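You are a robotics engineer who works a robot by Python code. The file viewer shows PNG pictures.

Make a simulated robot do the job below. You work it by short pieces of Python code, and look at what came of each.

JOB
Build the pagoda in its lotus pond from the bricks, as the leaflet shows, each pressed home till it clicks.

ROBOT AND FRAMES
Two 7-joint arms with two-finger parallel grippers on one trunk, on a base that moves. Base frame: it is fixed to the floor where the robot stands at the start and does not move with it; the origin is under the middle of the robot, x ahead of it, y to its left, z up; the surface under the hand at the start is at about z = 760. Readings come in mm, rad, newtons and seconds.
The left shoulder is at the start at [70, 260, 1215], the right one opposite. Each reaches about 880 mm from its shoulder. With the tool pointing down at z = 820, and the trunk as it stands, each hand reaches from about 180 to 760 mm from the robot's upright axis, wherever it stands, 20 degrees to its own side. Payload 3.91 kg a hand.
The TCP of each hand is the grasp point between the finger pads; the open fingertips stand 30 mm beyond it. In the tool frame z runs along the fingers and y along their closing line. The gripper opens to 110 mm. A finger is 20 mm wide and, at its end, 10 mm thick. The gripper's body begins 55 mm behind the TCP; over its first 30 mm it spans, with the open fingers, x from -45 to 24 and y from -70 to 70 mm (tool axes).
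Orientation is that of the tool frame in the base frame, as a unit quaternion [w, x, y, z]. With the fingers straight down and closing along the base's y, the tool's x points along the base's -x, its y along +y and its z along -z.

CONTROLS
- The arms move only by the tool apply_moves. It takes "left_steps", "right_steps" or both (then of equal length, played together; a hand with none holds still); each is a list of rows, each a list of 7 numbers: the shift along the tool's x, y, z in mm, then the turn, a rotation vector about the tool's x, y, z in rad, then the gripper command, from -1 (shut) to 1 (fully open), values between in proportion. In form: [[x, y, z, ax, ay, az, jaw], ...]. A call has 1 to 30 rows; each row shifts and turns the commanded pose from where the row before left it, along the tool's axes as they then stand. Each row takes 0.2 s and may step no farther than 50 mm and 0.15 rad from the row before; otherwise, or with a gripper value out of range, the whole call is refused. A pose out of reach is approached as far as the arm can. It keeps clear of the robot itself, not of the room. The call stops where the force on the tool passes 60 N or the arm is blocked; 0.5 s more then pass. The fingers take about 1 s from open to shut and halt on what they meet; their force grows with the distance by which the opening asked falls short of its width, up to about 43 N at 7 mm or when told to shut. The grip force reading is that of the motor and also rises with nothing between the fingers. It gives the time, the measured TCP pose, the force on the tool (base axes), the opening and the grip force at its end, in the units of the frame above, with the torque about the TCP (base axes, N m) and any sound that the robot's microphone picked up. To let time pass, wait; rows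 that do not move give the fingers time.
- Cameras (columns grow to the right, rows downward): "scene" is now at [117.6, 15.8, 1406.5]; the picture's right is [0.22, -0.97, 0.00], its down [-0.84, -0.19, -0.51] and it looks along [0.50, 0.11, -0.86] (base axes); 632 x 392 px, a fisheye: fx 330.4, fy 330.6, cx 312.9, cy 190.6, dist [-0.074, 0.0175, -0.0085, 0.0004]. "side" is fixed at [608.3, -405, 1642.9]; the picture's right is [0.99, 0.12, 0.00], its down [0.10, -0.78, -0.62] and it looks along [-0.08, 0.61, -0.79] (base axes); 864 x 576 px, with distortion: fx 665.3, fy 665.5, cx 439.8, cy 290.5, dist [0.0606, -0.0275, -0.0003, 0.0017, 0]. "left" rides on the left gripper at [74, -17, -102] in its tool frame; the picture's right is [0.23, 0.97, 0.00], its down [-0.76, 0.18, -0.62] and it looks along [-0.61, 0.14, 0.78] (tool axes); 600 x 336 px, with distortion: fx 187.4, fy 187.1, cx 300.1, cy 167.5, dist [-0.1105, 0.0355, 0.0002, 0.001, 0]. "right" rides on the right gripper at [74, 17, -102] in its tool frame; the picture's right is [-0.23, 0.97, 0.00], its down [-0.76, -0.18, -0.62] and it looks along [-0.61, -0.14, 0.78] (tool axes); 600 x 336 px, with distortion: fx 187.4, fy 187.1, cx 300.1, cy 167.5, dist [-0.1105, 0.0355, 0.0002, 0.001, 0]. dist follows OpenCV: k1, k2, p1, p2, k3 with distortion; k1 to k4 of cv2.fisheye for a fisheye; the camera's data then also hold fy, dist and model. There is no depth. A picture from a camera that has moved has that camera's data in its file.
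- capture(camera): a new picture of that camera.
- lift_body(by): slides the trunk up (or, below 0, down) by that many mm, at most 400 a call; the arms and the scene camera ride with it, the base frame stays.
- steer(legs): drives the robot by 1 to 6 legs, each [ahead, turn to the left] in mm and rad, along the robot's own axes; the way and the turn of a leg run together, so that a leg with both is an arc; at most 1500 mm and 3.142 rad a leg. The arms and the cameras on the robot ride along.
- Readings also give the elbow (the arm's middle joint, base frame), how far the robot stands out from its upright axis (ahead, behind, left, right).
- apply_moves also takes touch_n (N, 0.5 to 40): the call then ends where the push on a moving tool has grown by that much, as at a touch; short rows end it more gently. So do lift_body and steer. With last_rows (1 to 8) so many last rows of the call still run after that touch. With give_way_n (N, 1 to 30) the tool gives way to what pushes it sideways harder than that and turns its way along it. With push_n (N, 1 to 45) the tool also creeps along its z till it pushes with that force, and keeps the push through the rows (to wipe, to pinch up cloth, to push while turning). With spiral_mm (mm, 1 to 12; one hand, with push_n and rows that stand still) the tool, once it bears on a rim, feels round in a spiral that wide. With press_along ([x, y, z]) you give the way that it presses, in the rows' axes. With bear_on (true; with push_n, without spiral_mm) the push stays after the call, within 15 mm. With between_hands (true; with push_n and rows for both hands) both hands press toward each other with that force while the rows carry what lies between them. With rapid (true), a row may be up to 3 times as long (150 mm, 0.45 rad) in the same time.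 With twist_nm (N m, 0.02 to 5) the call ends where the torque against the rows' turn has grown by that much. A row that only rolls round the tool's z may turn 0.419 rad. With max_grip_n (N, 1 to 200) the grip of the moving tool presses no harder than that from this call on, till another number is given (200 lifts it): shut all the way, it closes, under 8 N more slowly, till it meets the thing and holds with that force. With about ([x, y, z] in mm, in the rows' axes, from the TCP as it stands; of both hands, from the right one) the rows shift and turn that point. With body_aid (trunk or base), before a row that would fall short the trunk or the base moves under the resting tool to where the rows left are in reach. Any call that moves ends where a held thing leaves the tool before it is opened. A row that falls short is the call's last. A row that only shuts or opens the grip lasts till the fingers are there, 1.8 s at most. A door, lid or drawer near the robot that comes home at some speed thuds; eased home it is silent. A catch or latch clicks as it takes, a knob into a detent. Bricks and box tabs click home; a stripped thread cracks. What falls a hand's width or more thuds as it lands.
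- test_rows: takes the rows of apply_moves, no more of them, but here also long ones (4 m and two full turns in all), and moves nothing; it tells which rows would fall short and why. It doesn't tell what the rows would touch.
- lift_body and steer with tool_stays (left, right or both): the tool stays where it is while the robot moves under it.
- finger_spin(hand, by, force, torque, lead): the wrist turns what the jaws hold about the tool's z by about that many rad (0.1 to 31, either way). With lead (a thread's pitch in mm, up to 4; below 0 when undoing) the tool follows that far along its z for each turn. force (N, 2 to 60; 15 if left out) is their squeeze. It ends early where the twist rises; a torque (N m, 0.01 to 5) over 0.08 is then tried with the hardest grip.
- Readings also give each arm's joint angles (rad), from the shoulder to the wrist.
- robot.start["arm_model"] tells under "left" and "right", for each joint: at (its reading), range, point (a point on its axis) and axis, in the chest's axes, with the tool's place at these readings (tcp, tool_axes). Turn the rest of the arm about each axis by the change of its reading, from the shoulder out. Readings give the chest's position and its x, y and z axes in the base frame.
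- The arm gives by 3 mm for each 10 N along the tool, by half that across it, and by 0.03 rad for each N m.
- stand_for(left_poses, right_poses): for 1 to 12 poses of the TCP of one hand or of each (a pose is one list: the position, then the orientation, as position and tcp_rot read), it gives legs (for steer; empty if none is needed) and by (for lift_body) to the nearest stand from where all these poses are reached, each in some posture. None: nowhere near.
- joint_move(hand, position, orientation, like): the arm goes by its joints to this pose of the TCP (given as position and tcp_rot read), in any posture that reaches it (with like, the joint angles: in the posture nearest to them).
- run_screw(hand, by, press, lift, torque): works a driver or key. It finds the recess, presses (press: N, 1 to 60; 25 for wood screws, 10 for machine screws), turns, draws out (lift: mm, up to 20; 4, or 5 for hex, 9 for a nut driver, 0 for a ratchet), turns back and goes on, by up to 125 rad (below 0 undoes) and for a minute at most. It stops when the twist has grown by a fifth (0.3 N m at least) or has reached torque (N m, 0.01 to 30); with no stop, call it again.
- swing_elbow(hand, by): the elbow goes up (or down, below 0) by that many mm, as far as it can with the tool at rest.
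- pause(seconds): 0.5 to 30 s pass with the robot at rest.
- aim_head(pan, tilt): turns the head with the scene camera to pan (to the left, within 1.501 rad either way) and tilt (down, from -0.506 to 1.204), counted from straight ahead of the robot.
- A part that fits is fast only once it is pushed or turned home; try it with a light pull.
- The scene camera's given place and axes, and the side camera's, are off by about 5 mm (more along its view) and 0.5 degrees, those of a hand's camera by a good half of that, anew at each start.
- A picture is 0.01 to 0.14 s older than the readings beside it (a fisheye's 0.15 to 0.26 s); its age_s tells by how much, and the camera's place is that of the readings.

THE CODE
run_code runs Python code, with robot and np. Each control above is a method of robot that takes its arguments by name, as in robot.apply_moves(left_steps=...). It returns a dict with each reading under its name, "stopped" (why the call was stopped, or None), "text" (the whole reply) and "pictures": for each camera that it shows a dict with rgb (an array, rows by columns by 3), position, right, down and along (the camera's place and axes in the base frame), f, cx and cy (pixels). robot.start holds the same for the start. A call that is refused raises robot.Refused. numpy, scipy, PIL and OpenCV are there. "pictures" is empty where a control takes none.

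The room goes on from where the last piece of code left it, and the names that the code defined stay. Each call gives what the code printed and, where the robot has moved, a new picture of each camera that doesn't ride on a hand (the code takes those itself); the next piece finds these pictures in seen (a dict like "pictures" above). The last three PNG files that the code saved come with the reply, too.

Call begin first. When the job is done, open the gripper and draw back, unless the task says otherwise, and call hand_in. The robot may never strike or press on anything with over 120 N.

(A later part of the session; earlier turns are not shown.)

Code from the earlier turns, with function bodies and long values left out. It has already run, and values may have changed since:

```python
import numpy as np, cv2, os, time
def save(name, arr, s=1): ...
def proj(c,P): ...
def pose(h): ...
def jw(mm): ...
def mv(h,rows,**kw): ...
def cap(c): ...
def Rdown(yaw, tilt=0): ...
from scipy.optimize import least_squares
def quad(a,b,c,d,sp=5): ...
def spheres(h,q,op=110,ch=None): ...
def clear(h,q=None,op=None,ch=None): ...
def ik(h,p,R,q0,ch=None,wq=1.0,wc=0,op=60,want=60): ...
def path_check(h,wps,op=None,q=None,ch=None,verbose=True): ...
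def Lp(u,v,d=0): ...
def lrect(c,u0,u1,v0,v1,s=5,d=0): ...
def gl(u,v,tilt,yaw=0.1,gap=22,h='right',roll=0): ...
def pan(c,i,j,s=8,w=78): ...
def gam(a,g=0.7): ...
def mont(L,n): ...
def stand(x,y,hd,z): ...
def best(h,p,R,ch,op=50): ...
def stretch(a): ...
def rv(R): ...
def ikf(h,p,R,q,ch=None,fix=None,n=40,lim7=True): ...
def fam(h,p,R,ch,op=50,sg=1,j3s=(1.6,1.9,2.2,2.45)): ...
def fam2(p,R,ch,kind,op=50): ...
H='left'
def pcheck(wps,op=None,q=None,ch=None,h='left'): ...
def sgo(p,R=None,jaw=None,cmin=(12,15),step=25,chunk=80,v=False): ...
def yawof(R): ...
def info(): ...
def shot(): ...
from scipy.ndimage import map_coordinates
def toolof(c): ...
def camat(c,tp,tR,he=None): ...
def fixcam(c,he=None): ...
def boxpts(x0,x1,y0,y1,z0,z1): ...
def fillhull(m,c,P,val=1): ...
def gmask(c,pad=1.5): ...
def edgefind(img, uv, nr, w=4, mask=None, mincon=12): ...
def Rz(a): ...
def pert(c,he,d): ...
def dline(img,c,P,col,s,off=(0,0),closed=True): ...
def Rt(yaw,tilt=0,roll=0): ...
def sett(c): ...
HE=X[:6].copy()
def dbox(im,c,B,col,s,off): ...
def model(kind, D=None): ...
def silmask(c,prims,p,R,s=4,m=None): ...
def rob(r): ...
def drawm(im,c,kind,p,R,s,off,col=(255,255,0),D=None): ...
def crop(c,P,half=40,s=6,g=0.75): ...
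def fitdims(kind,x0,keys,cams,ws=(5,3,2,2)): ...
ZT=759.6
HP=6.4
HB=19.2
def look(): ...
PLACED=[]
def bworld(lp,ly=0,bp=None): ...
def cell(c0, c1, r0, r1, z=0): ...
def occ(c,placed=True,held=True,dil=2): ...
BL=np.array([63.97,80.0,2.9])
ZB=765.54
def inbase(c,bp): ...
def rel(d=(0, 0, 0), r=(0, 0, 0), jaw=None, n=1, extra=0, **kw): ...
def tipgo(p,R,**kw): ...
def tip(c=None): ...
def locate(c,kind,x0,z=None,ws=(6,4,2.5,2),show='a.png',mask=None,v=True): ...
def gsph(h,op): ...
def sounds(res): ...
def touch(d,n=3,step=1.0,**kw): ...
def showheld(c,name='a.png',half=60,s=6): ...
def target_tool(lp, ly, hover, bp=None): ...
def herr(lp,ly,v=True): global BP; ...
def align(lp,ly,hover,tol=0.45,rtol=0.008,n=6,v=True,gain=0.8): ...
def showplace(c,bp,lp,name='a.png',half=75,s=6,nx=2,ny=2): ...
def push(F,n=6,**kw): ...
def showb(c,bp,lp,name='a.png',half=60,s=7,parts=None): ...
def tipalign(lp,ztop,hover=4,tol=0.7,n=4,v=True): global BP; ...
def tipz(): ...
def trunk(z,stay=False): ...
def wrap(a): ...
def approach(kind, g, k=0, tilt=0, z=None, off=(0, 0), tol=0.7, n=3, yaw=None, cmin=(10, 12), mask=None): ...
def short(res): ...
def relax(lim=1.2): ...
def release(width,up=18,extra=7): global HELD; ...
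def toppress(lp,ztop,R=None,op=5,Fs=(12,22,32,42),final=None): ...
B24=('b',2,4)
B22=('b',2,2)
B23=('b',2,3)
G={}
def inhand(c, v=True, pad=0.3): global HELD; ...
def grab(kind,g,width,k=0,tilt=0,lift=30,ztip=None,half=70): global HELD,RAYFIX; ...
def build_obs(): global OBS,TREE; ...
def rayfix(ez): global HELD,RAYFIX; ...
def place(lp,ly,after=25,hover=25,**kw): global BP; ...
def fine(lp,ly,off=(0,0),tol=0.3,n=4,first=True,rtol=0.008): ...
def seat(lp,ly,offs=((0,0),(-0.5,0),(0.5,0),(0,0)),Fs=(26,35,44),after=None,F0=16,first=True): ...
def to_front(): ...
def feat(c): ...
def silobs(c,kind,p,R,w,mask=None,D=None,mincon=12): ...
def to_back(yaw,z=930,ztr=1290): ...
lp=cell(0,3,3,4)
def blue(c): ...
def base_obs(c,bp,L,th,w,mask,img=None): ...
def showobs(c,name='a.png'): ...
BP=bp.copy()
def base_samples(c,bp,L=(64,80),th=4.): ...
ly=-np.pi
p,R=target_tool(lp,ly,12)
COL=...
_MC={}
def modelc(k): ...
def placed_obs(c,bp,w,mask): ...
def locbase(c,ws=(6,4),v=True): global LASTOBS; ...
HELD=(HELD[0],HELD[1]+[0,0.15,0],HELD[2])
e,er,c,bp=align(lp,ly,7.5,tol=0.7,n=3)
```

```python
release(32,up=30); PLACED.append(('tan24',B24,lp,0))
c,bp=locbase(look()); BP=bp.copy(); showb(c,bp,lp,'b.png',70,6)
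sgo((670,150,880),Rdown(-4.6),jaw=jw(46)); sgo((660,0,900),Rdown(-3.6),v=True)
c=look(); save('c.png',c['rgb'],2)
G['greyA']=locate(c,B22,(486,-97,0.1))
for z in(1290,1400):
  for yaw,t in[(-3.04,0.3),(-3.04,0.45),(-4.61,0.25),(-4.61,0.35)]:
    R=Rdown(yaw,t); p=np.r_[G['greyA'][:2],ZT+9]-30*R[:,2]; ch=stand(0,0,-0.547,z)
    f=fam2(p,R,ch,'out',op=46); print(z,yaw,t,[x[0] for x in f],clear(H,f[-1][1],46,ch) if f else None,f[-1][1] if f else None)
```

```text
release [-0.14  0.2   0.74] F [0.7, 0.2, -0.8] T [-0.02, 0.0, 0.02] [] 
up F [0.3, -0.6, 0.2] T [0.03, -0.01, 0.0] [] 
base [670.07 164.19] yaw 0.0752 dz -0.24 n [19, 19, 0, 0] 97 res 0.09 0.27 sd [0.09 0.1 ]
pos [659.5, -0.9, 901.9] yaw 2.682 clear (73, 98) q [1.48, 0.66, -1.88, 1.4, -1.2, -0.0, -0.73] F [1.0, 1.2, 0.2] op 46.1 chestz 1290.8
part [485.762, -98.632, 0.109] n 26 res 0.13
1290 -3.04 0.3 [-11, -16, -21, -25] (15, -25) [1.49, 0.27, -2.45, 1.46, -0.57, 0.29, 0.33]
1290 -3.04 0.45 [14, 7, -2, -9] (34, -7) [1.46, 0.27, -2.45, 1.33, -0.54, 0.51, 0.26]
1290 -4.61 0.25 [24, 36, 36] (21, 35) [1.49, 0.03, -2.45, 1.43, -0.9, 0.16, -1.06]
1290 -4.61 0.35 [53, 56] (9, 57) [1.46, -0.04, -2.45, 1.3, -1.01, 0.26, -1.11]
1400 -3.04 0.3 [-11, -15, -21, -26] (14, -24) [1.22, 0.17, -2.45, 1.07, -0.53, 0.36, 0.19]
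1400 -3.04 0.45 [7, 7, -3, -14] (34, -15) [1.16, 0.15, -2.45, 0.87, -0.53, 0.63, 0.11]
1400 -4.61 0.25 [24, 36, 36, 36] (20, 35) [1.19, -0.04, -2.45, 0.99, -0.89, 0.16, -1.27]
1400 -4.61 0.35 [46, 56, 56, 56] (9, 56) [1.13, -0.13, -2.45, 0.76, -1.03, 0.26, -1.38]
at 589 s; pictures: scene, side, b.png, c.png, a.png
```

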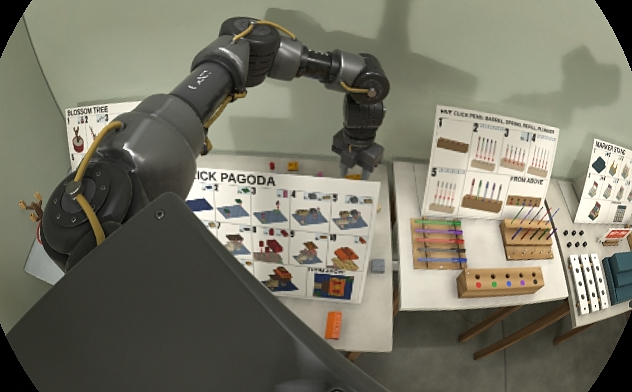

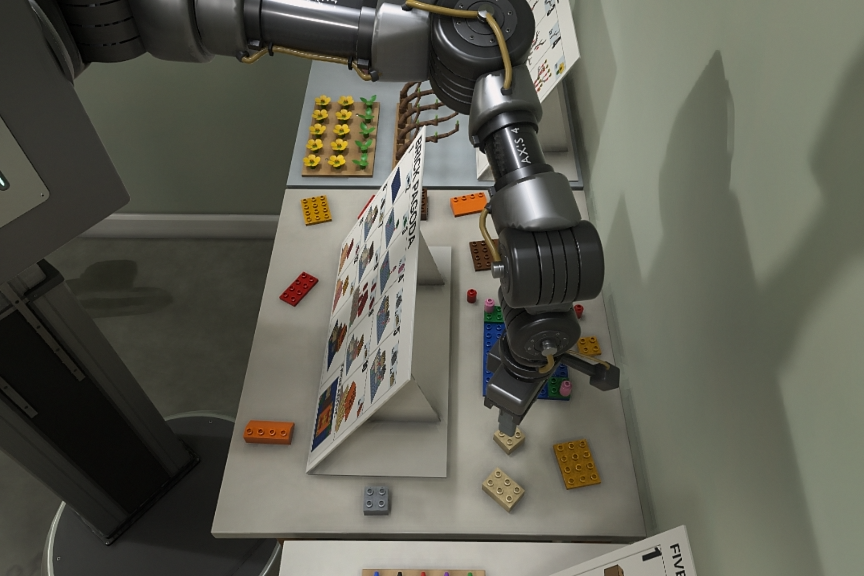

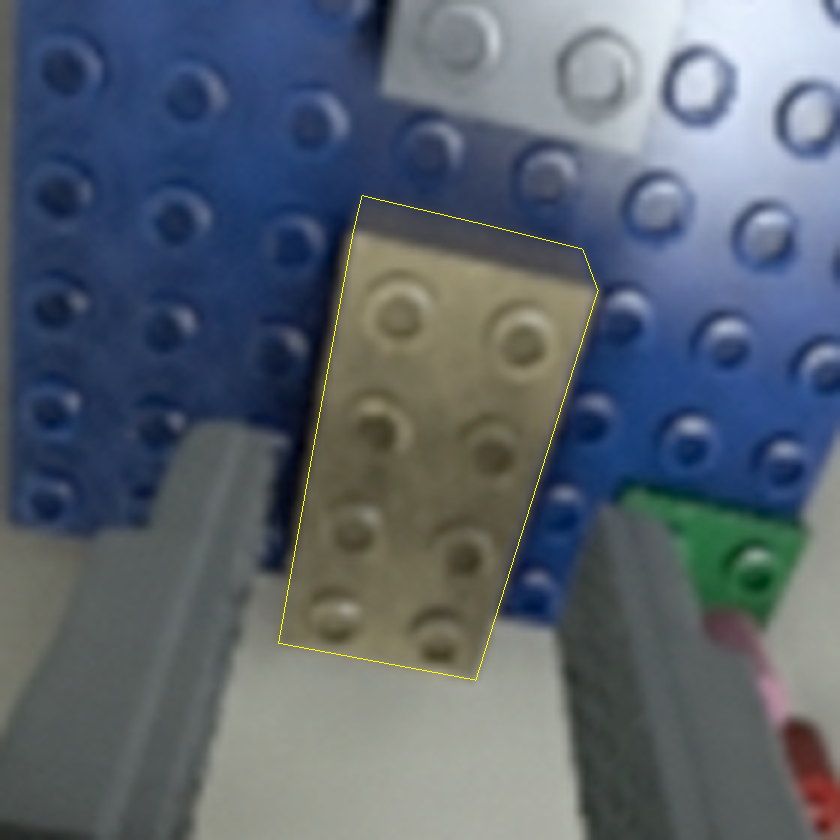

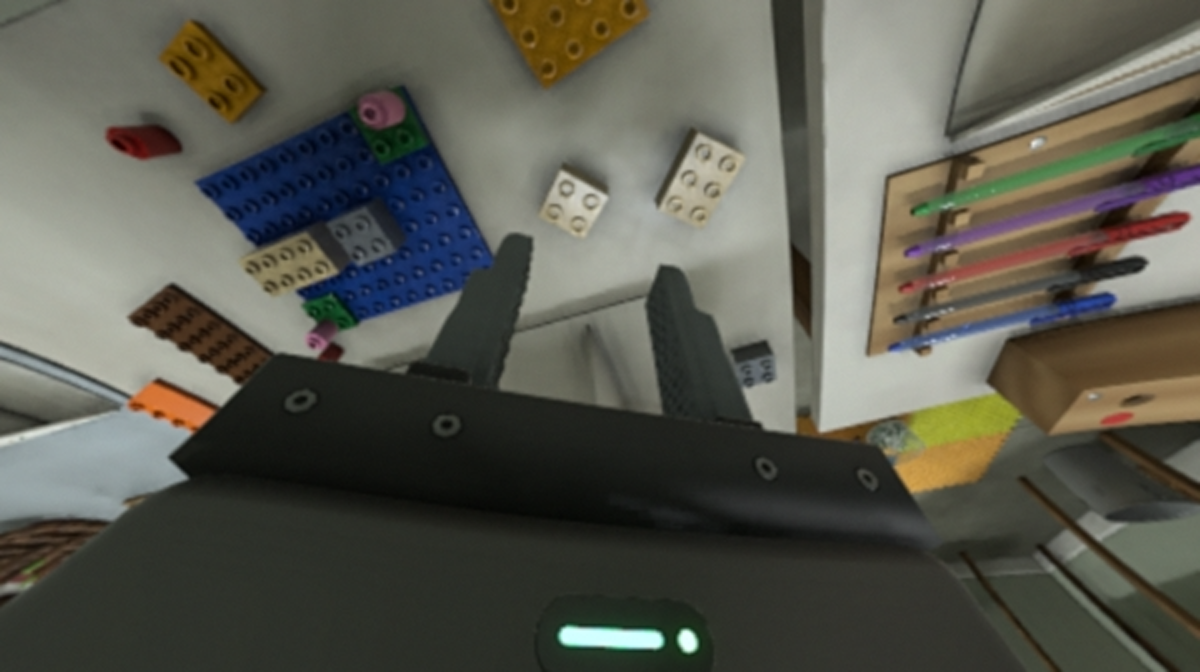

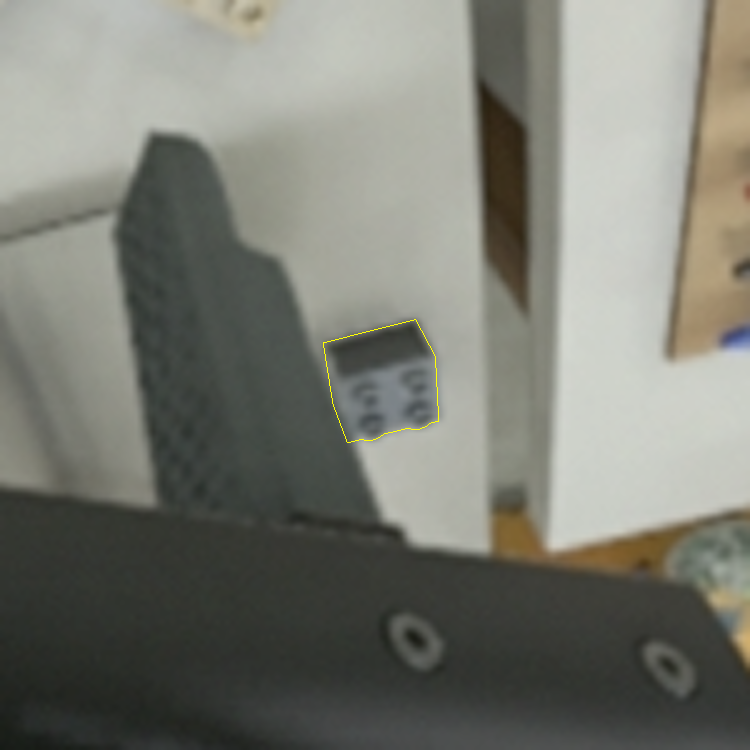

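```python
CHROMA=True; G['tan22']=locate(c,B22,(655,13.6,0.83),show=None); G['tan23']=locate(c,B23,(651,-62,-0.65+np.pi/2),show='b.png'); CHROMA=False
trunk(1380,stay=True); info()
R=Rdown(-4.60,0.28)
wps=[((650,-60,960),Rdown(-4.6,0.1)),((620,-150,960),R),((490,-150,930),R),(np.r_[486,-112,ZT+50]-30*R[:,2],R),(np.r_[486,-99,ZT+9]-30*R[:,2],R)]
for x in pcheck(wps,46): print(x)
```

```text
part [655.8, 14.374, 0.821] n 54 res 0.16
part [652.172, -62.817, 0.975] n 62 res 0.23
pos [659.1, -0.9, 899.8] yaw 2.680 clear (73, 97) q [1.33, 0.58, -1.94, 1.2, -1.03, -0.02, -0.83] F [-1.5, 0.3, 0.5] op 46.1 chestz 1379.8
([49, 99], 0.0, [1.52, 0.37, -2.16, 1.2, -1.09, 0.17, -1.62])
([50, 122], 0.1, [1.44, -0.08, -2.34, 0.64, -1.27, 0.48, -1.71])
([60, 116], 0.1, [1.41, 0.03, -2.07, 1.24, -1.31, 0.1, -1.25])
([27, 61], 0.0, [1.24, 0.03, -2.17, 1.09, -1.17, 0.03, -1.34])
([17, 42], 0.0, [1.16, 0.01, -2.21, 0.97, -1.1, 0.04, -1.4])
at 591 s; pictures: scene, side, b.png
```

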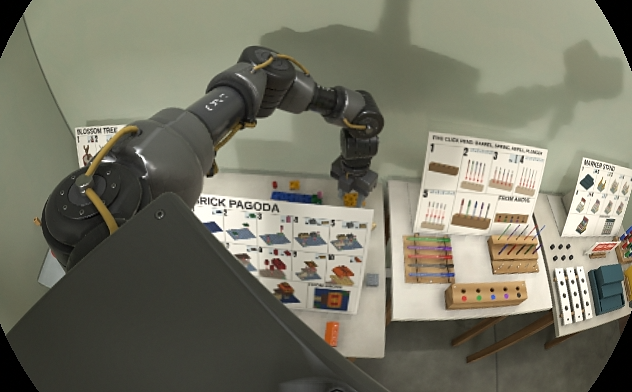

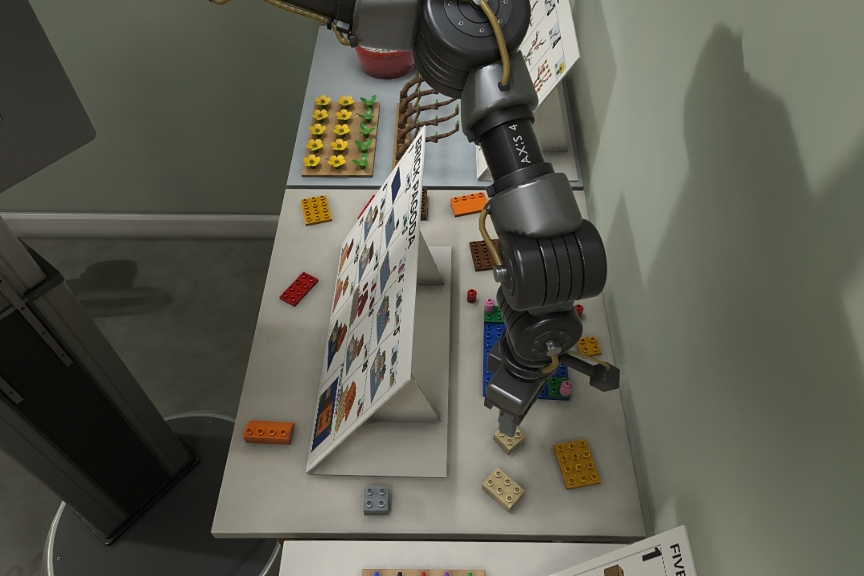

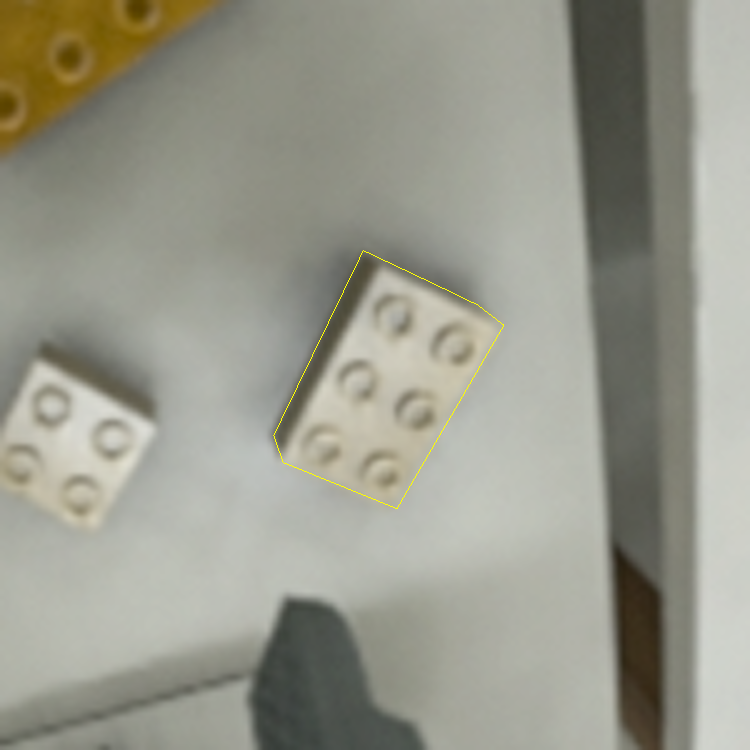

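```python
wps[1]=((600,-135,965),R)
for p,R_ in wps[:4]: sgo(p,R_,v=True)
c=look(); g=locate(c,B22,G['greyA'],show='b.png')
g,c=approach(B22,g,k=1,z=32,tilt=0.28)
g,c=approach(B22,g,k=1,z=9,tilt=0.28,cmin=(8,12)); info()
g=grab(B22,g,32,k=1,tilt=0.28,lift=35)
```

```text
pos [650.0, -60.1, 959.9] yaw 1.687 clear (50, 123) q [1.52, 0.37, -2.14, 1.18, -1.1, 0.16, -1.62] F [0.1, -0.3, 0.1] op 46.1 chestz 1379.8
pos [600.5, -133.2, 964.9] yaw 1.682 clear (76, 137) q [1.48, 0.04, -2.2, 0.92, -1.29, 0.3, -1.58] F [0.3, 0.8, 0.5] op 46.1 chestz 1380.0
pos [489.7, -152.2, 929.9] yaw 1.679 clear (65, 119) q [1.44, 0.01, -2.13, 1.26, -1.27, 0.14, -1.22] F [0.6, -0.2, -0.3] op 46.1 chestz 1376.4
pos [487.4, -118.9, 839.5] yaw 1.679 clear (27, 60) q [1.28, 0.02, -2.21, 1.12, -1.14, 0.06, -1.3] F [0.0, -1.0, -1.3] op 46.1 chestz 1376.0
part [486.255, -97.189, 0.14] n 54 res 0.28
approach: part [486.538, -97.22, 0.143] tip [486.7 -97.8 792.1]
approach: part [486.374, -97.732, 0.136] tip [486.3 -97.6 768.4]
pos [486.9, -105.9, 797.3] yaw 1.714 clear (18, 41) q [1.18, 0.01, -2.25, 0.99, -1.08, 0.07, -1.34] F [0.1, -0.2, -0.1] op 46.1 chestz 1376.0
opening 30.1 grip 43.4 F [-0.7, -0.2, 0.5]
part [485.871, -97.882, 0.136] n 25 res 0.23
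in hand [ 2.35 -0.03 38.12] rot dev [ 2.1 -1.7  5. ]
lifted: opening 30.1 F [-0.3, 0.4, 0.5] None
in hand refit [ 2.45 -0.08  0.  ] n 29 near 10 0.14 far 10 1.42
at 605 s; pictures: scene, side, b.png, a.png
```

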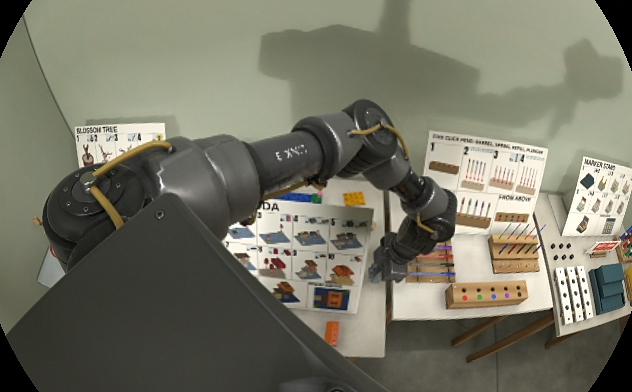

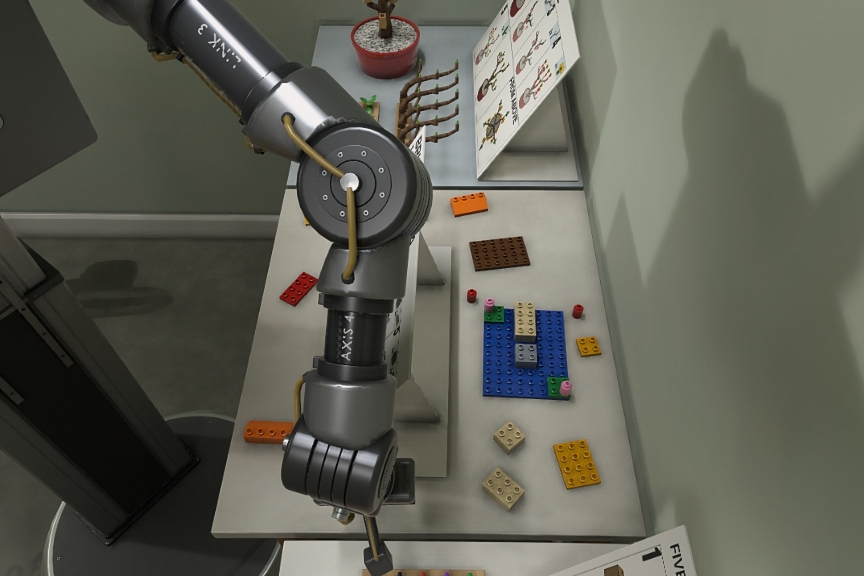

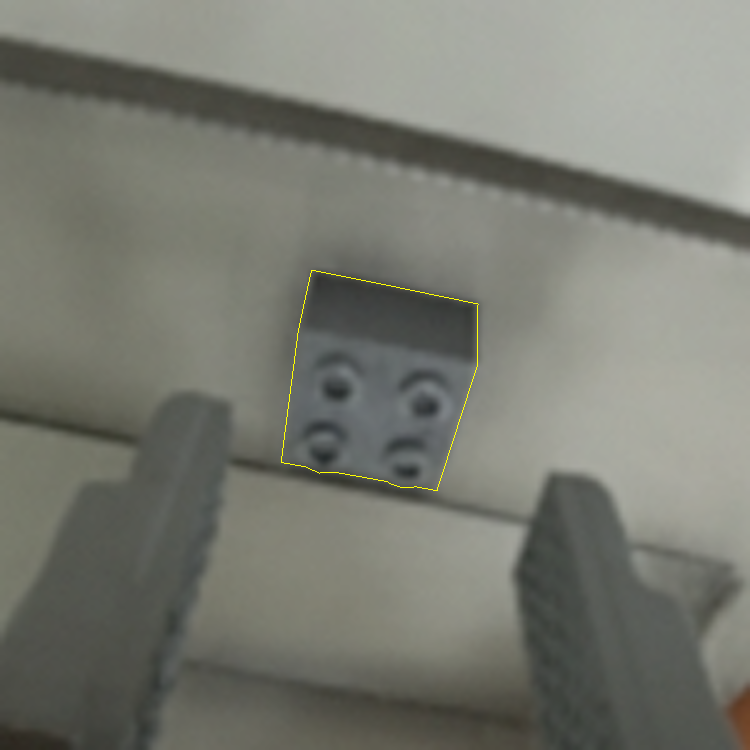

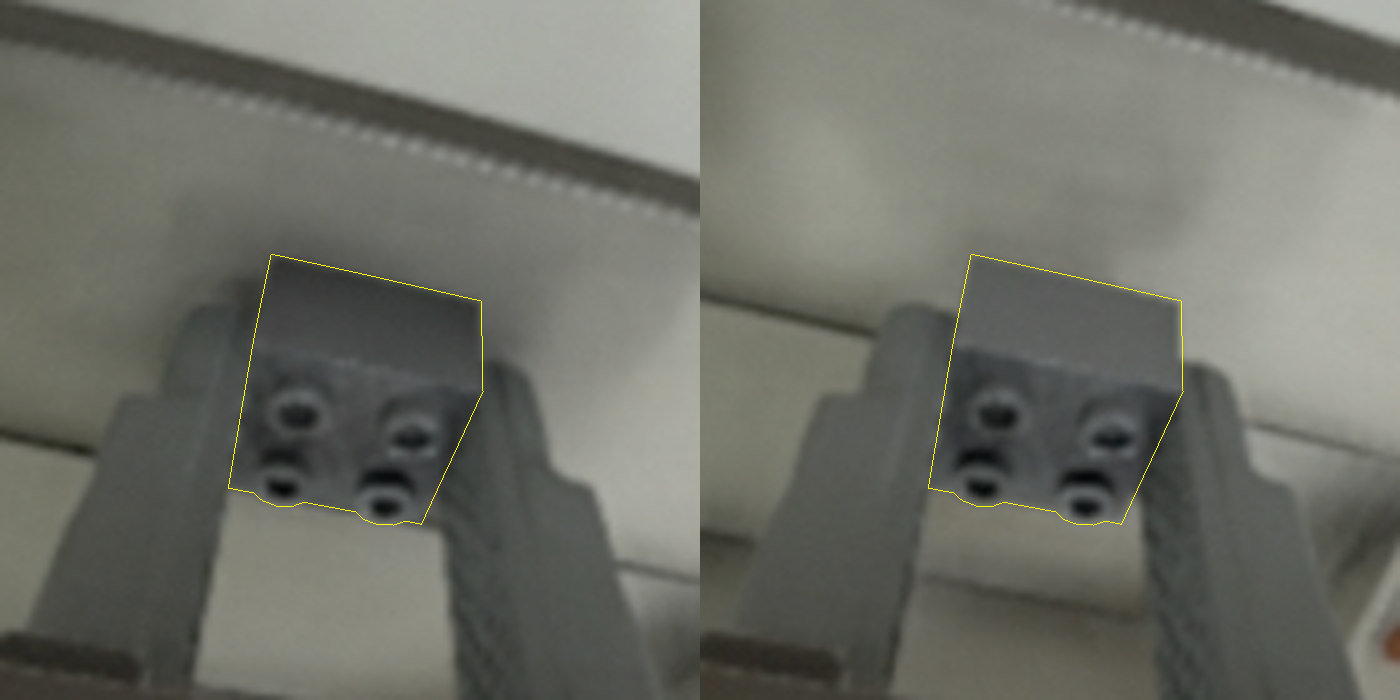

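```python
R=pose(H)[1]
for p in[(490,-150,930),(600,-135,965),(660,-20,940)]: sgo(p,R)
trunk(1300,stay=True); sgo((672,130,900),R,v=True)
HELD=(HELD[0],HELD[1]*[1,0,1]+[-0.2,0.15,0],HELD[2]); YB=0.15
lp=cell(5,6,3,4,HB); ly=0
ck=place(lp,ly,after=28,hover=30); showobs(look(),'c.png')
```

```text
pos [673.2, 129.8, 900.2] yaw 1.712 clear (76, 93) q [1.61, 0.69, -2.27, 1.38, -1.18, 0.1, -1.76] F [0.1, -0.3, -0.4] op 30.1 chestz 1300.3
pos [672.7, 140.5, 851.0] yaw 1.647 clear (78, 94) q [1.49, 0.7, -2.22, 1.32, -1.14, 0.02, -1.86] F [0.3, 0.6, -0.2] op 30.1 chestz 1294.7
base [669.77 163.14] yaw 0.0809 dz -0.55 n [19, 23, 0, 46] 60 res 0.08 0.41 sd [0.12 0.09]
base [669.75 163.14] yaw 0.0806 dz -0.51 n [19, 23, 0, 46] 58 res 0.09 0.40 sd [0.12 0.09]
   err [ 0.35  1.64 28.72] rot mrad [-1.2 -3.3 -3.9]
   touch err [-0.16 -0.31  4.94] tool [0.29 0.19] [-2.6  4.2  6.2]
   touch err [-0.11  0.82  4.07] tool [-0.82  0.04] [-2.5  5.9 -1.2]
   touch err [-0.15  0.82  4.09] tool [-0.83  0.09] [ 0.3 -3.7  1.2]
   touch err [-0.22  0.85  4.01] tool [-0.86  0.15] [ 0.1 -4.4 -0.9]
try (0, 0) F [1.2, 3.2, 16.8] T [0.1, 0.09, -0.05] ['heard: click']  err [-0.1   0.9   0.67] tool [-0.9   0.03] [ 4.  -4.1  0.7]
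after F [2.7, 4.9, 27.7] T [0.12, 0.22, -0.02] []  err [-0.15  0.88  0.63] tool [-0.89  0.08]
at 631 s; pictures: scene, side, b.png, a.png, c.png
```

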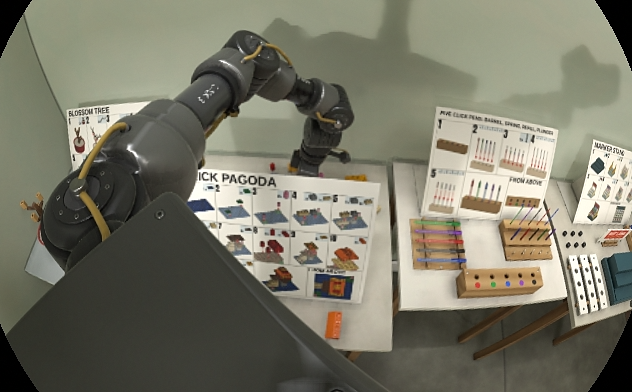

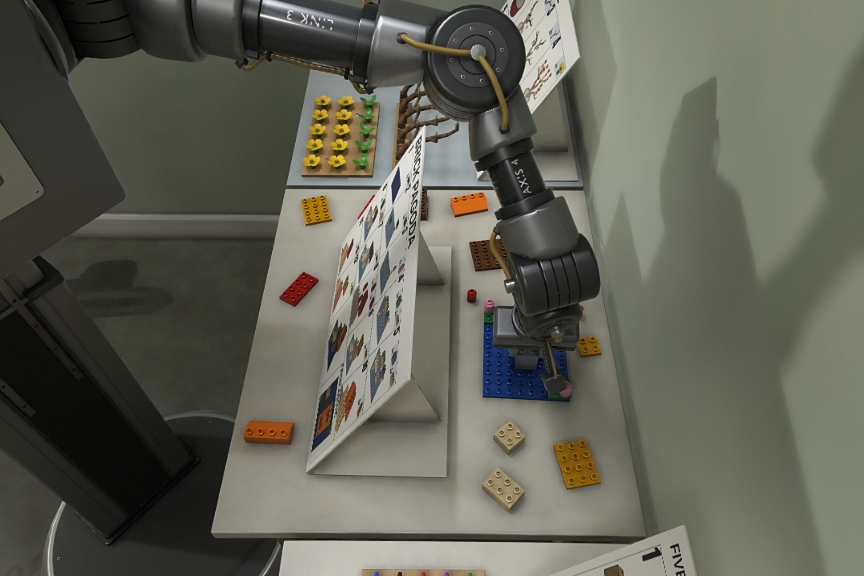

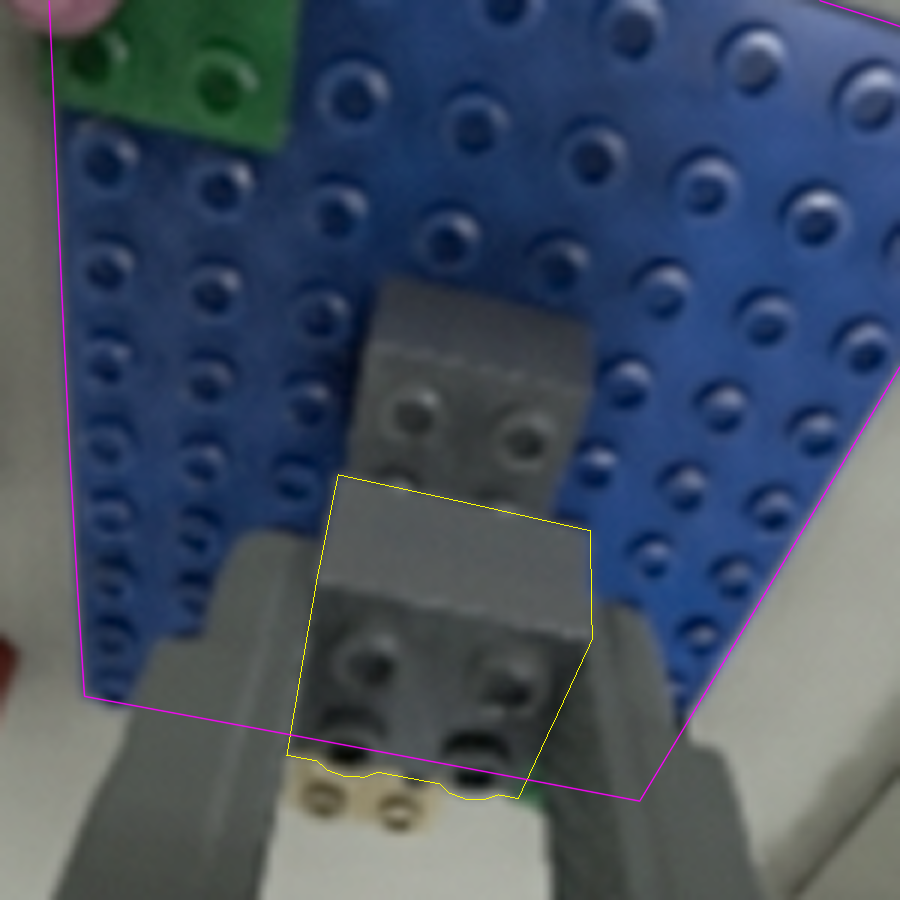

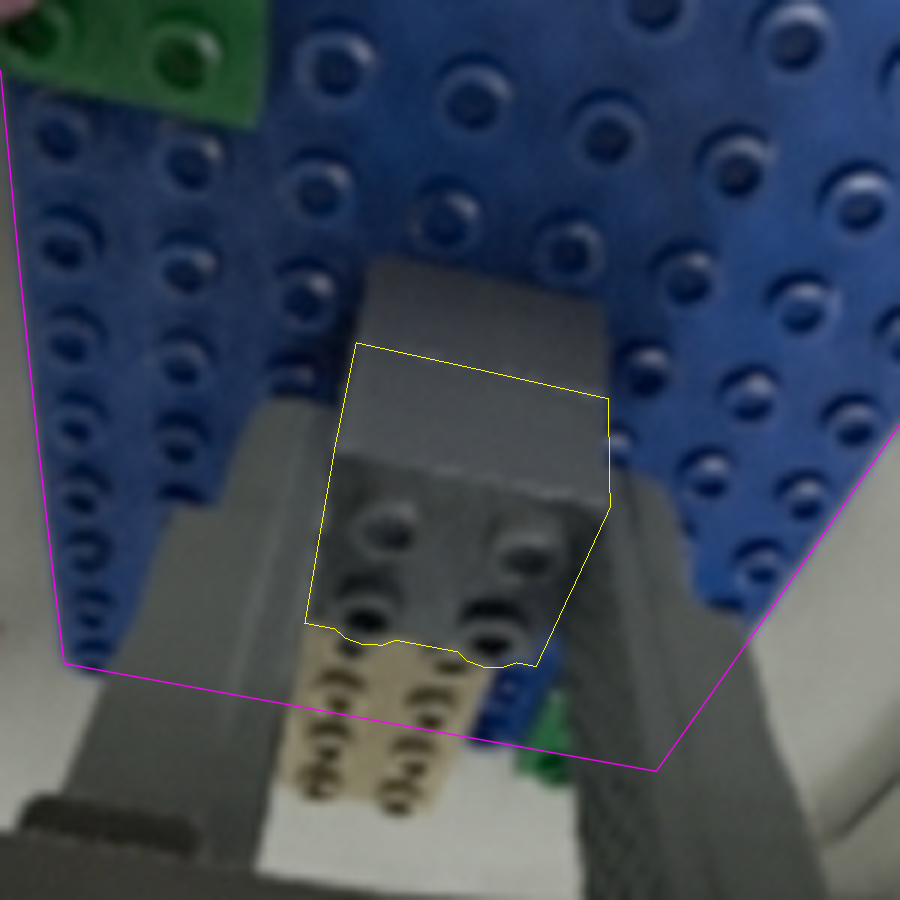

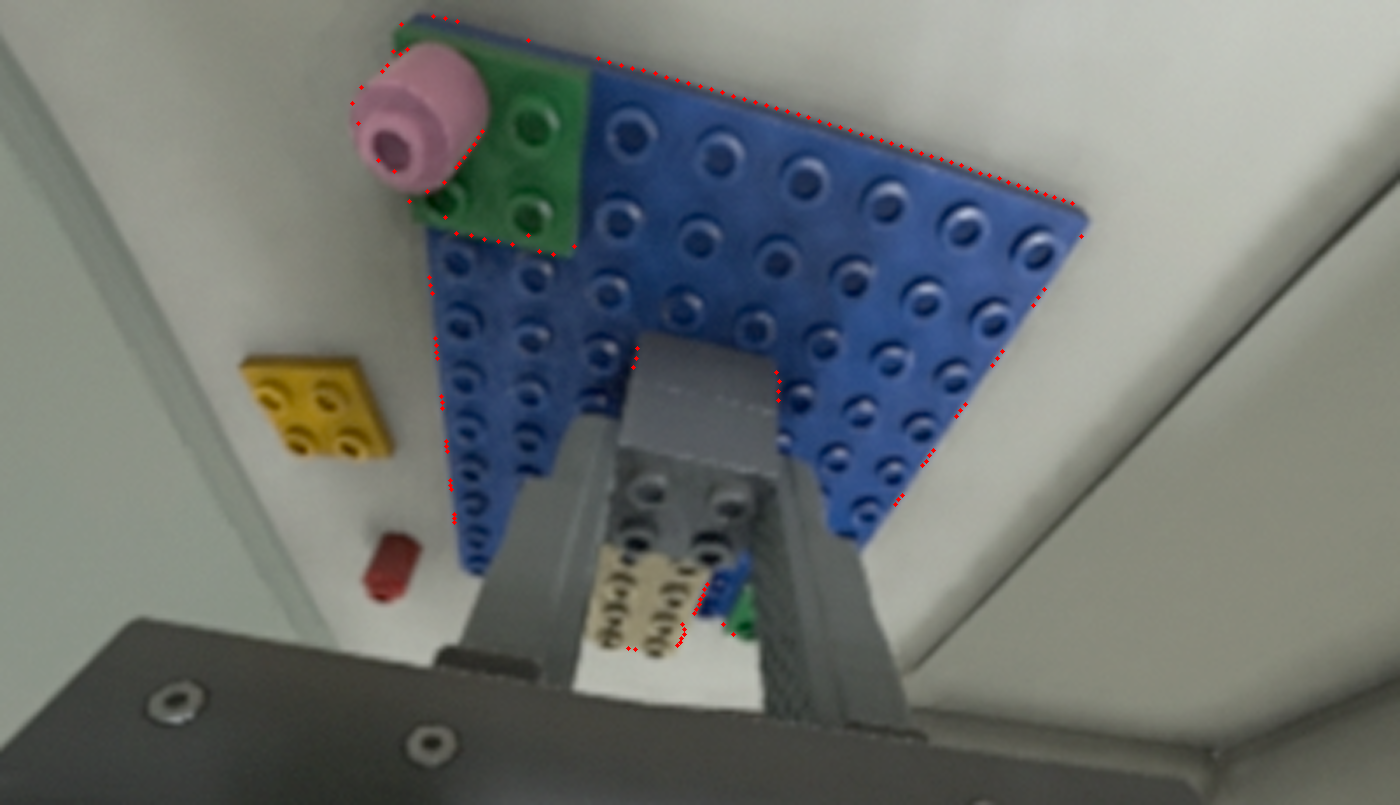

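```python
release(32,up=32); PLACED.append(('greyA',B22,lp,0))
c0=look()
for th in(2.9,4.5,5.8):
    BL[2]=th; c,bp=locbase(c0)
BL[2]=5.0; c,bp=locbase(c0); BP=bp.copy(); showb(c,bp,lp,'b.png',70,6,parts=PLACED[-3:])
g=G['tan23']
sgo((660,40,890),Rdown(-4.2),jaw=jw(46)); tipgo((g[0],g[1],ZT+50),Rdown(g[2]+np.pi/2),v=True)
CHROMA=True
c=look(); g=locate(c,B23,g,show='c.png')
g,c=approach(B23,g,k=1,z=30)
g,c=approach(B23,g,k=1,z=7)
g=grab(B23,g,32,k=1,lift=40); CHROMA=False
```

```text
release [-0.03 -0.13  0.64] F [0.3, -0.3, 0.9] T [-0.01, 0.01, 0.02] [] 
up F [0.1, 0.2, 0.1] T [0.04, -0.02, -0.01] [] 
base [669.8  160.56] yaw 0.0781 dz -0.48 n [16, 20, 0, 46] 127 res 0.08 0.33 sd [0.1 0.1]
base [669.78 160.89] yaw 0.0782 dz -0.58 n [16, 20, 0, 46] 135 res 0.09 0.28 sd [0.1 0.1]
base [669.74 161.21] yaw 0.0773 dz -0.41 n [16, 20, 0, 46] 132 res 0.08 0.27 sd [0.1 0.1]
base [669.76 161.01] yaw 0.0779 dz -0.51 n [16, 20, 0, 46] 136 res 0.09 0.27 sd [0.1 0.1]
pos [652.3, -62.5, 839.5] yaw 2.553 clear (65, 69) q [1.35, 0.46, -1.88, 1.14, -1.12, -0.02, -0.9] F [-0.3, 0.4, -0.6] op 46.1 chestz 1296.2
part [651.753, -61.206, 0.971] n 79 res 0.23
approach: part [651.789, -60.93, 0.974] tip [651.8 -61.4 789.7]
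approach: part [651.429, -60.576, 0.98] tip [651.2 -60.5 767.1]
opening 30.6 grip 43.1 F [0.0, -0.8, -0.1]
part [651.78, -60.139, 0.963] n 38 res 0.37
in hand [ 0.14 -0.84 37.65] rot dev [-3.2  3.6 27.2]
lifted: opening 30.6 F [0.0, -0.4, 0.4] None
in hand refit [-0.01 -0.21  0.  ] n 38 near 10 0.09 far 13 0.42
at 650 s; pictures: scene, side, b.png, c.png, a.png
```

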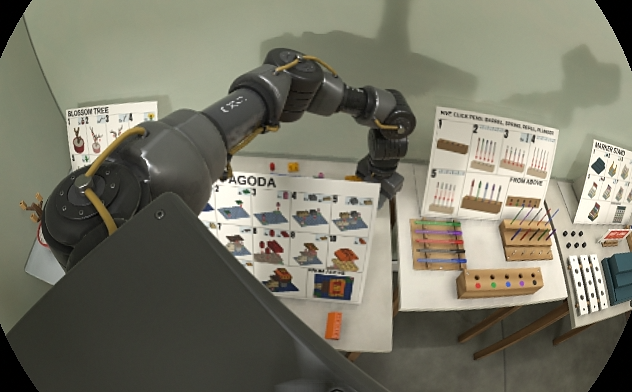

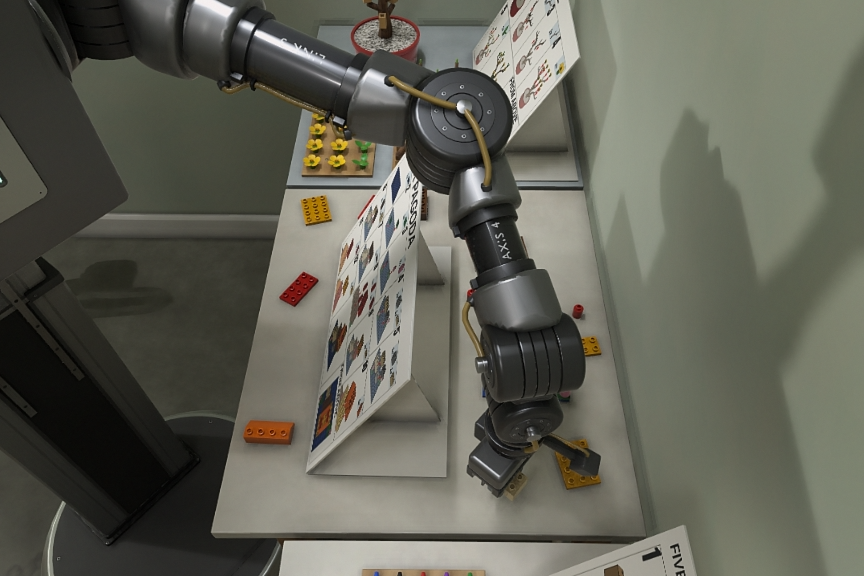

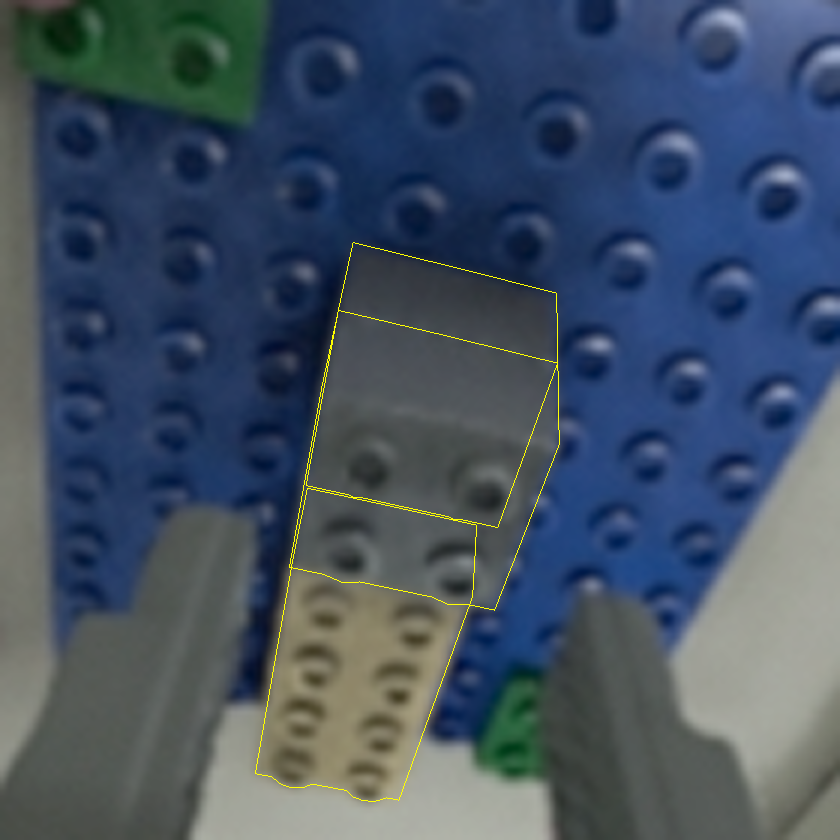

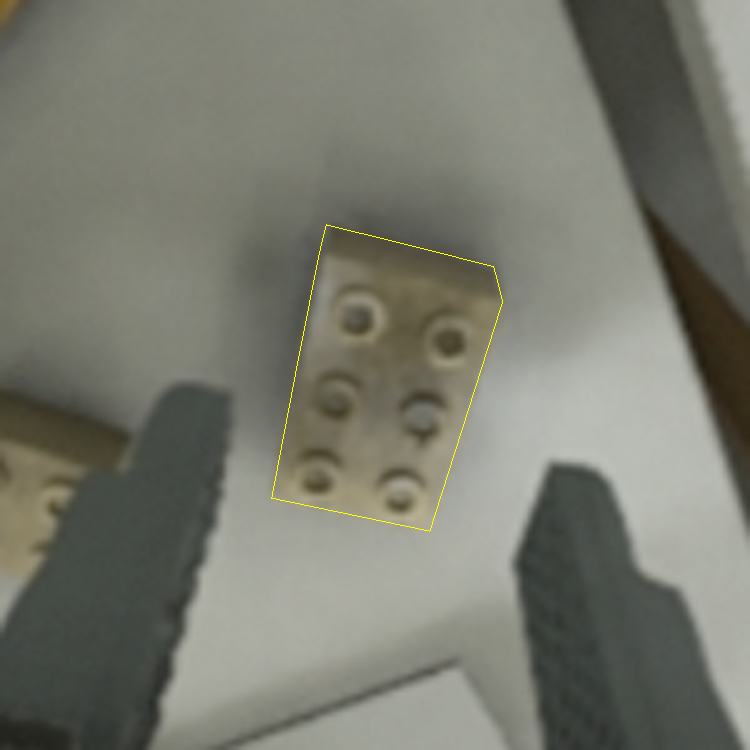

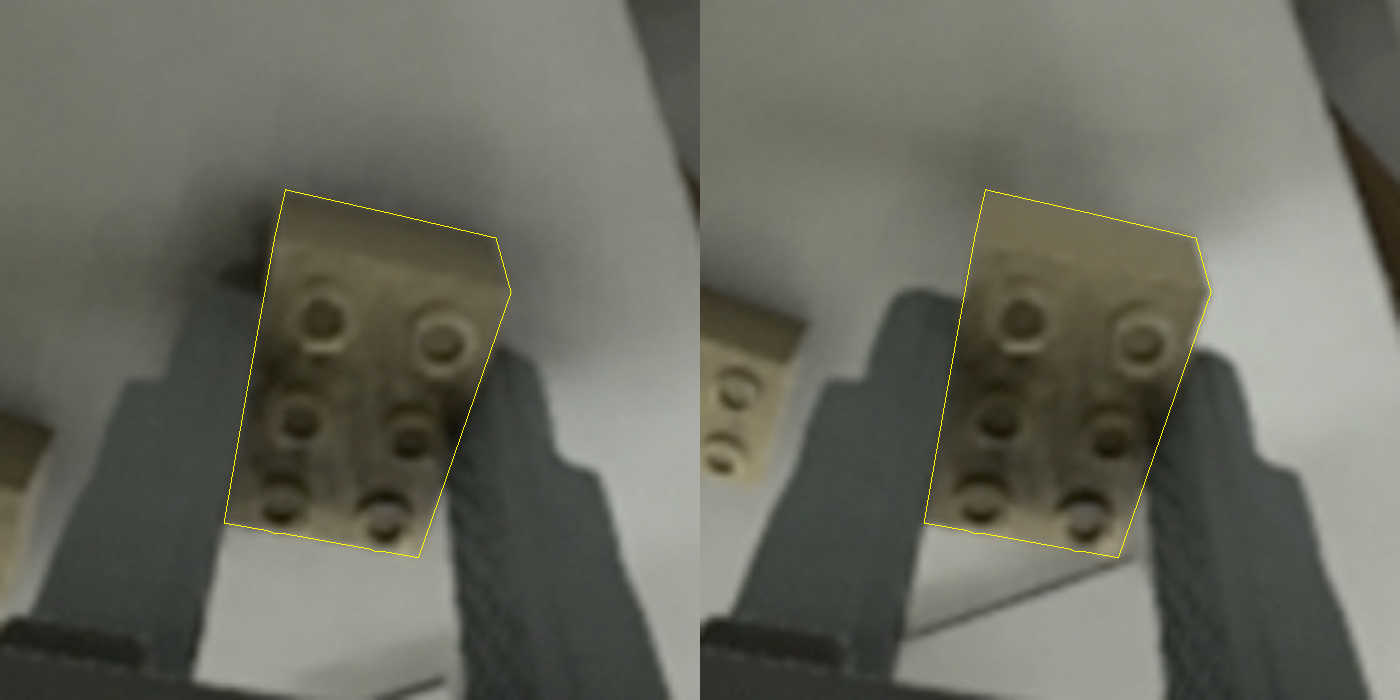

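```python
BL[2]=5.5
sgo((655,-40,885),Rdown(-3.9)); sgo((667,200,880),Rdown(-4.63),v=True)
lp=cell(1,3,3,4,HB); ly=0
ck=place(lp,ly,after=32,hover=28)
```

```text
pos [668.1, 198.9, 879.1] yaw 1.657 clear (73, 84) q [1.53, 1.06, -2.1, 1.52, -1.0, 0.01, -2.04] F [-0.7, -0.8, 0.0] op 30.6 chestz 1298.4
pos [666.4, 202.4, 852.0] yaw 1.649 clear (75, 86) q [1.46, 1.03, -2.11, 1.47, -0.93, 0.0, -2.06] F [-1.0, -0.2, -0.7] op 30.6 chestz 1297.5
base [670.25 162.13] yaw 0.0722 dz -0.99 n [22, 22, 0, 0] 56 res 0.10 0.22 sd [0.1 0.1]
base [670.26 162.13] yaw 0.0723 dz -0.99 n [22, 22, 0, 0] 55 res 0.08 0.20 sd [0.1 0.1]
   err [-0.28 -0.14 28.8 ] rot mrad [-1.1 -2.   5.2]
   touch err [ 0.74 -0.45  4.47] tool [ 0.5  -0.71] [-3.3 -0.9 -3.8]
   touch err [-0.27  0.28  3.48] tool [-0.29  0.25] [-3.1 -1.1 -2.9]
   touch err [-0.28  0.28  3.5 ] tool [-0.29  0.26] [-3.  -0.8 -0.8]
   touch err [-0.27  0.28  3.51] tool [-0.3   0.25] [-3.1 -1.1 -2.7]
try (0, 0) F [-0.4, 2.5, 16.1] T [0.11, 0.04, 0.01] []  err [-0.23  0.27  0.21] tool [-0.28  0.21] [-0.8 -4.7 -1.6]
26 F [0.0, 3.9, 25.2] T [0.15, 0.17, 0.04] ['heard: click']  err [-0.14  0.22 -0.12] tool [-0.23  0.12] [ 1.2 -4.  -0.5]
after F [-0.6, 4.5, 31.3] T [0.21, 0.15, 0.02] []  err [ 0.01  0.24 -0.37] tool [-0.24 -0.02]
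at 672 s; pictures: scene, side, b.png, a.png
```

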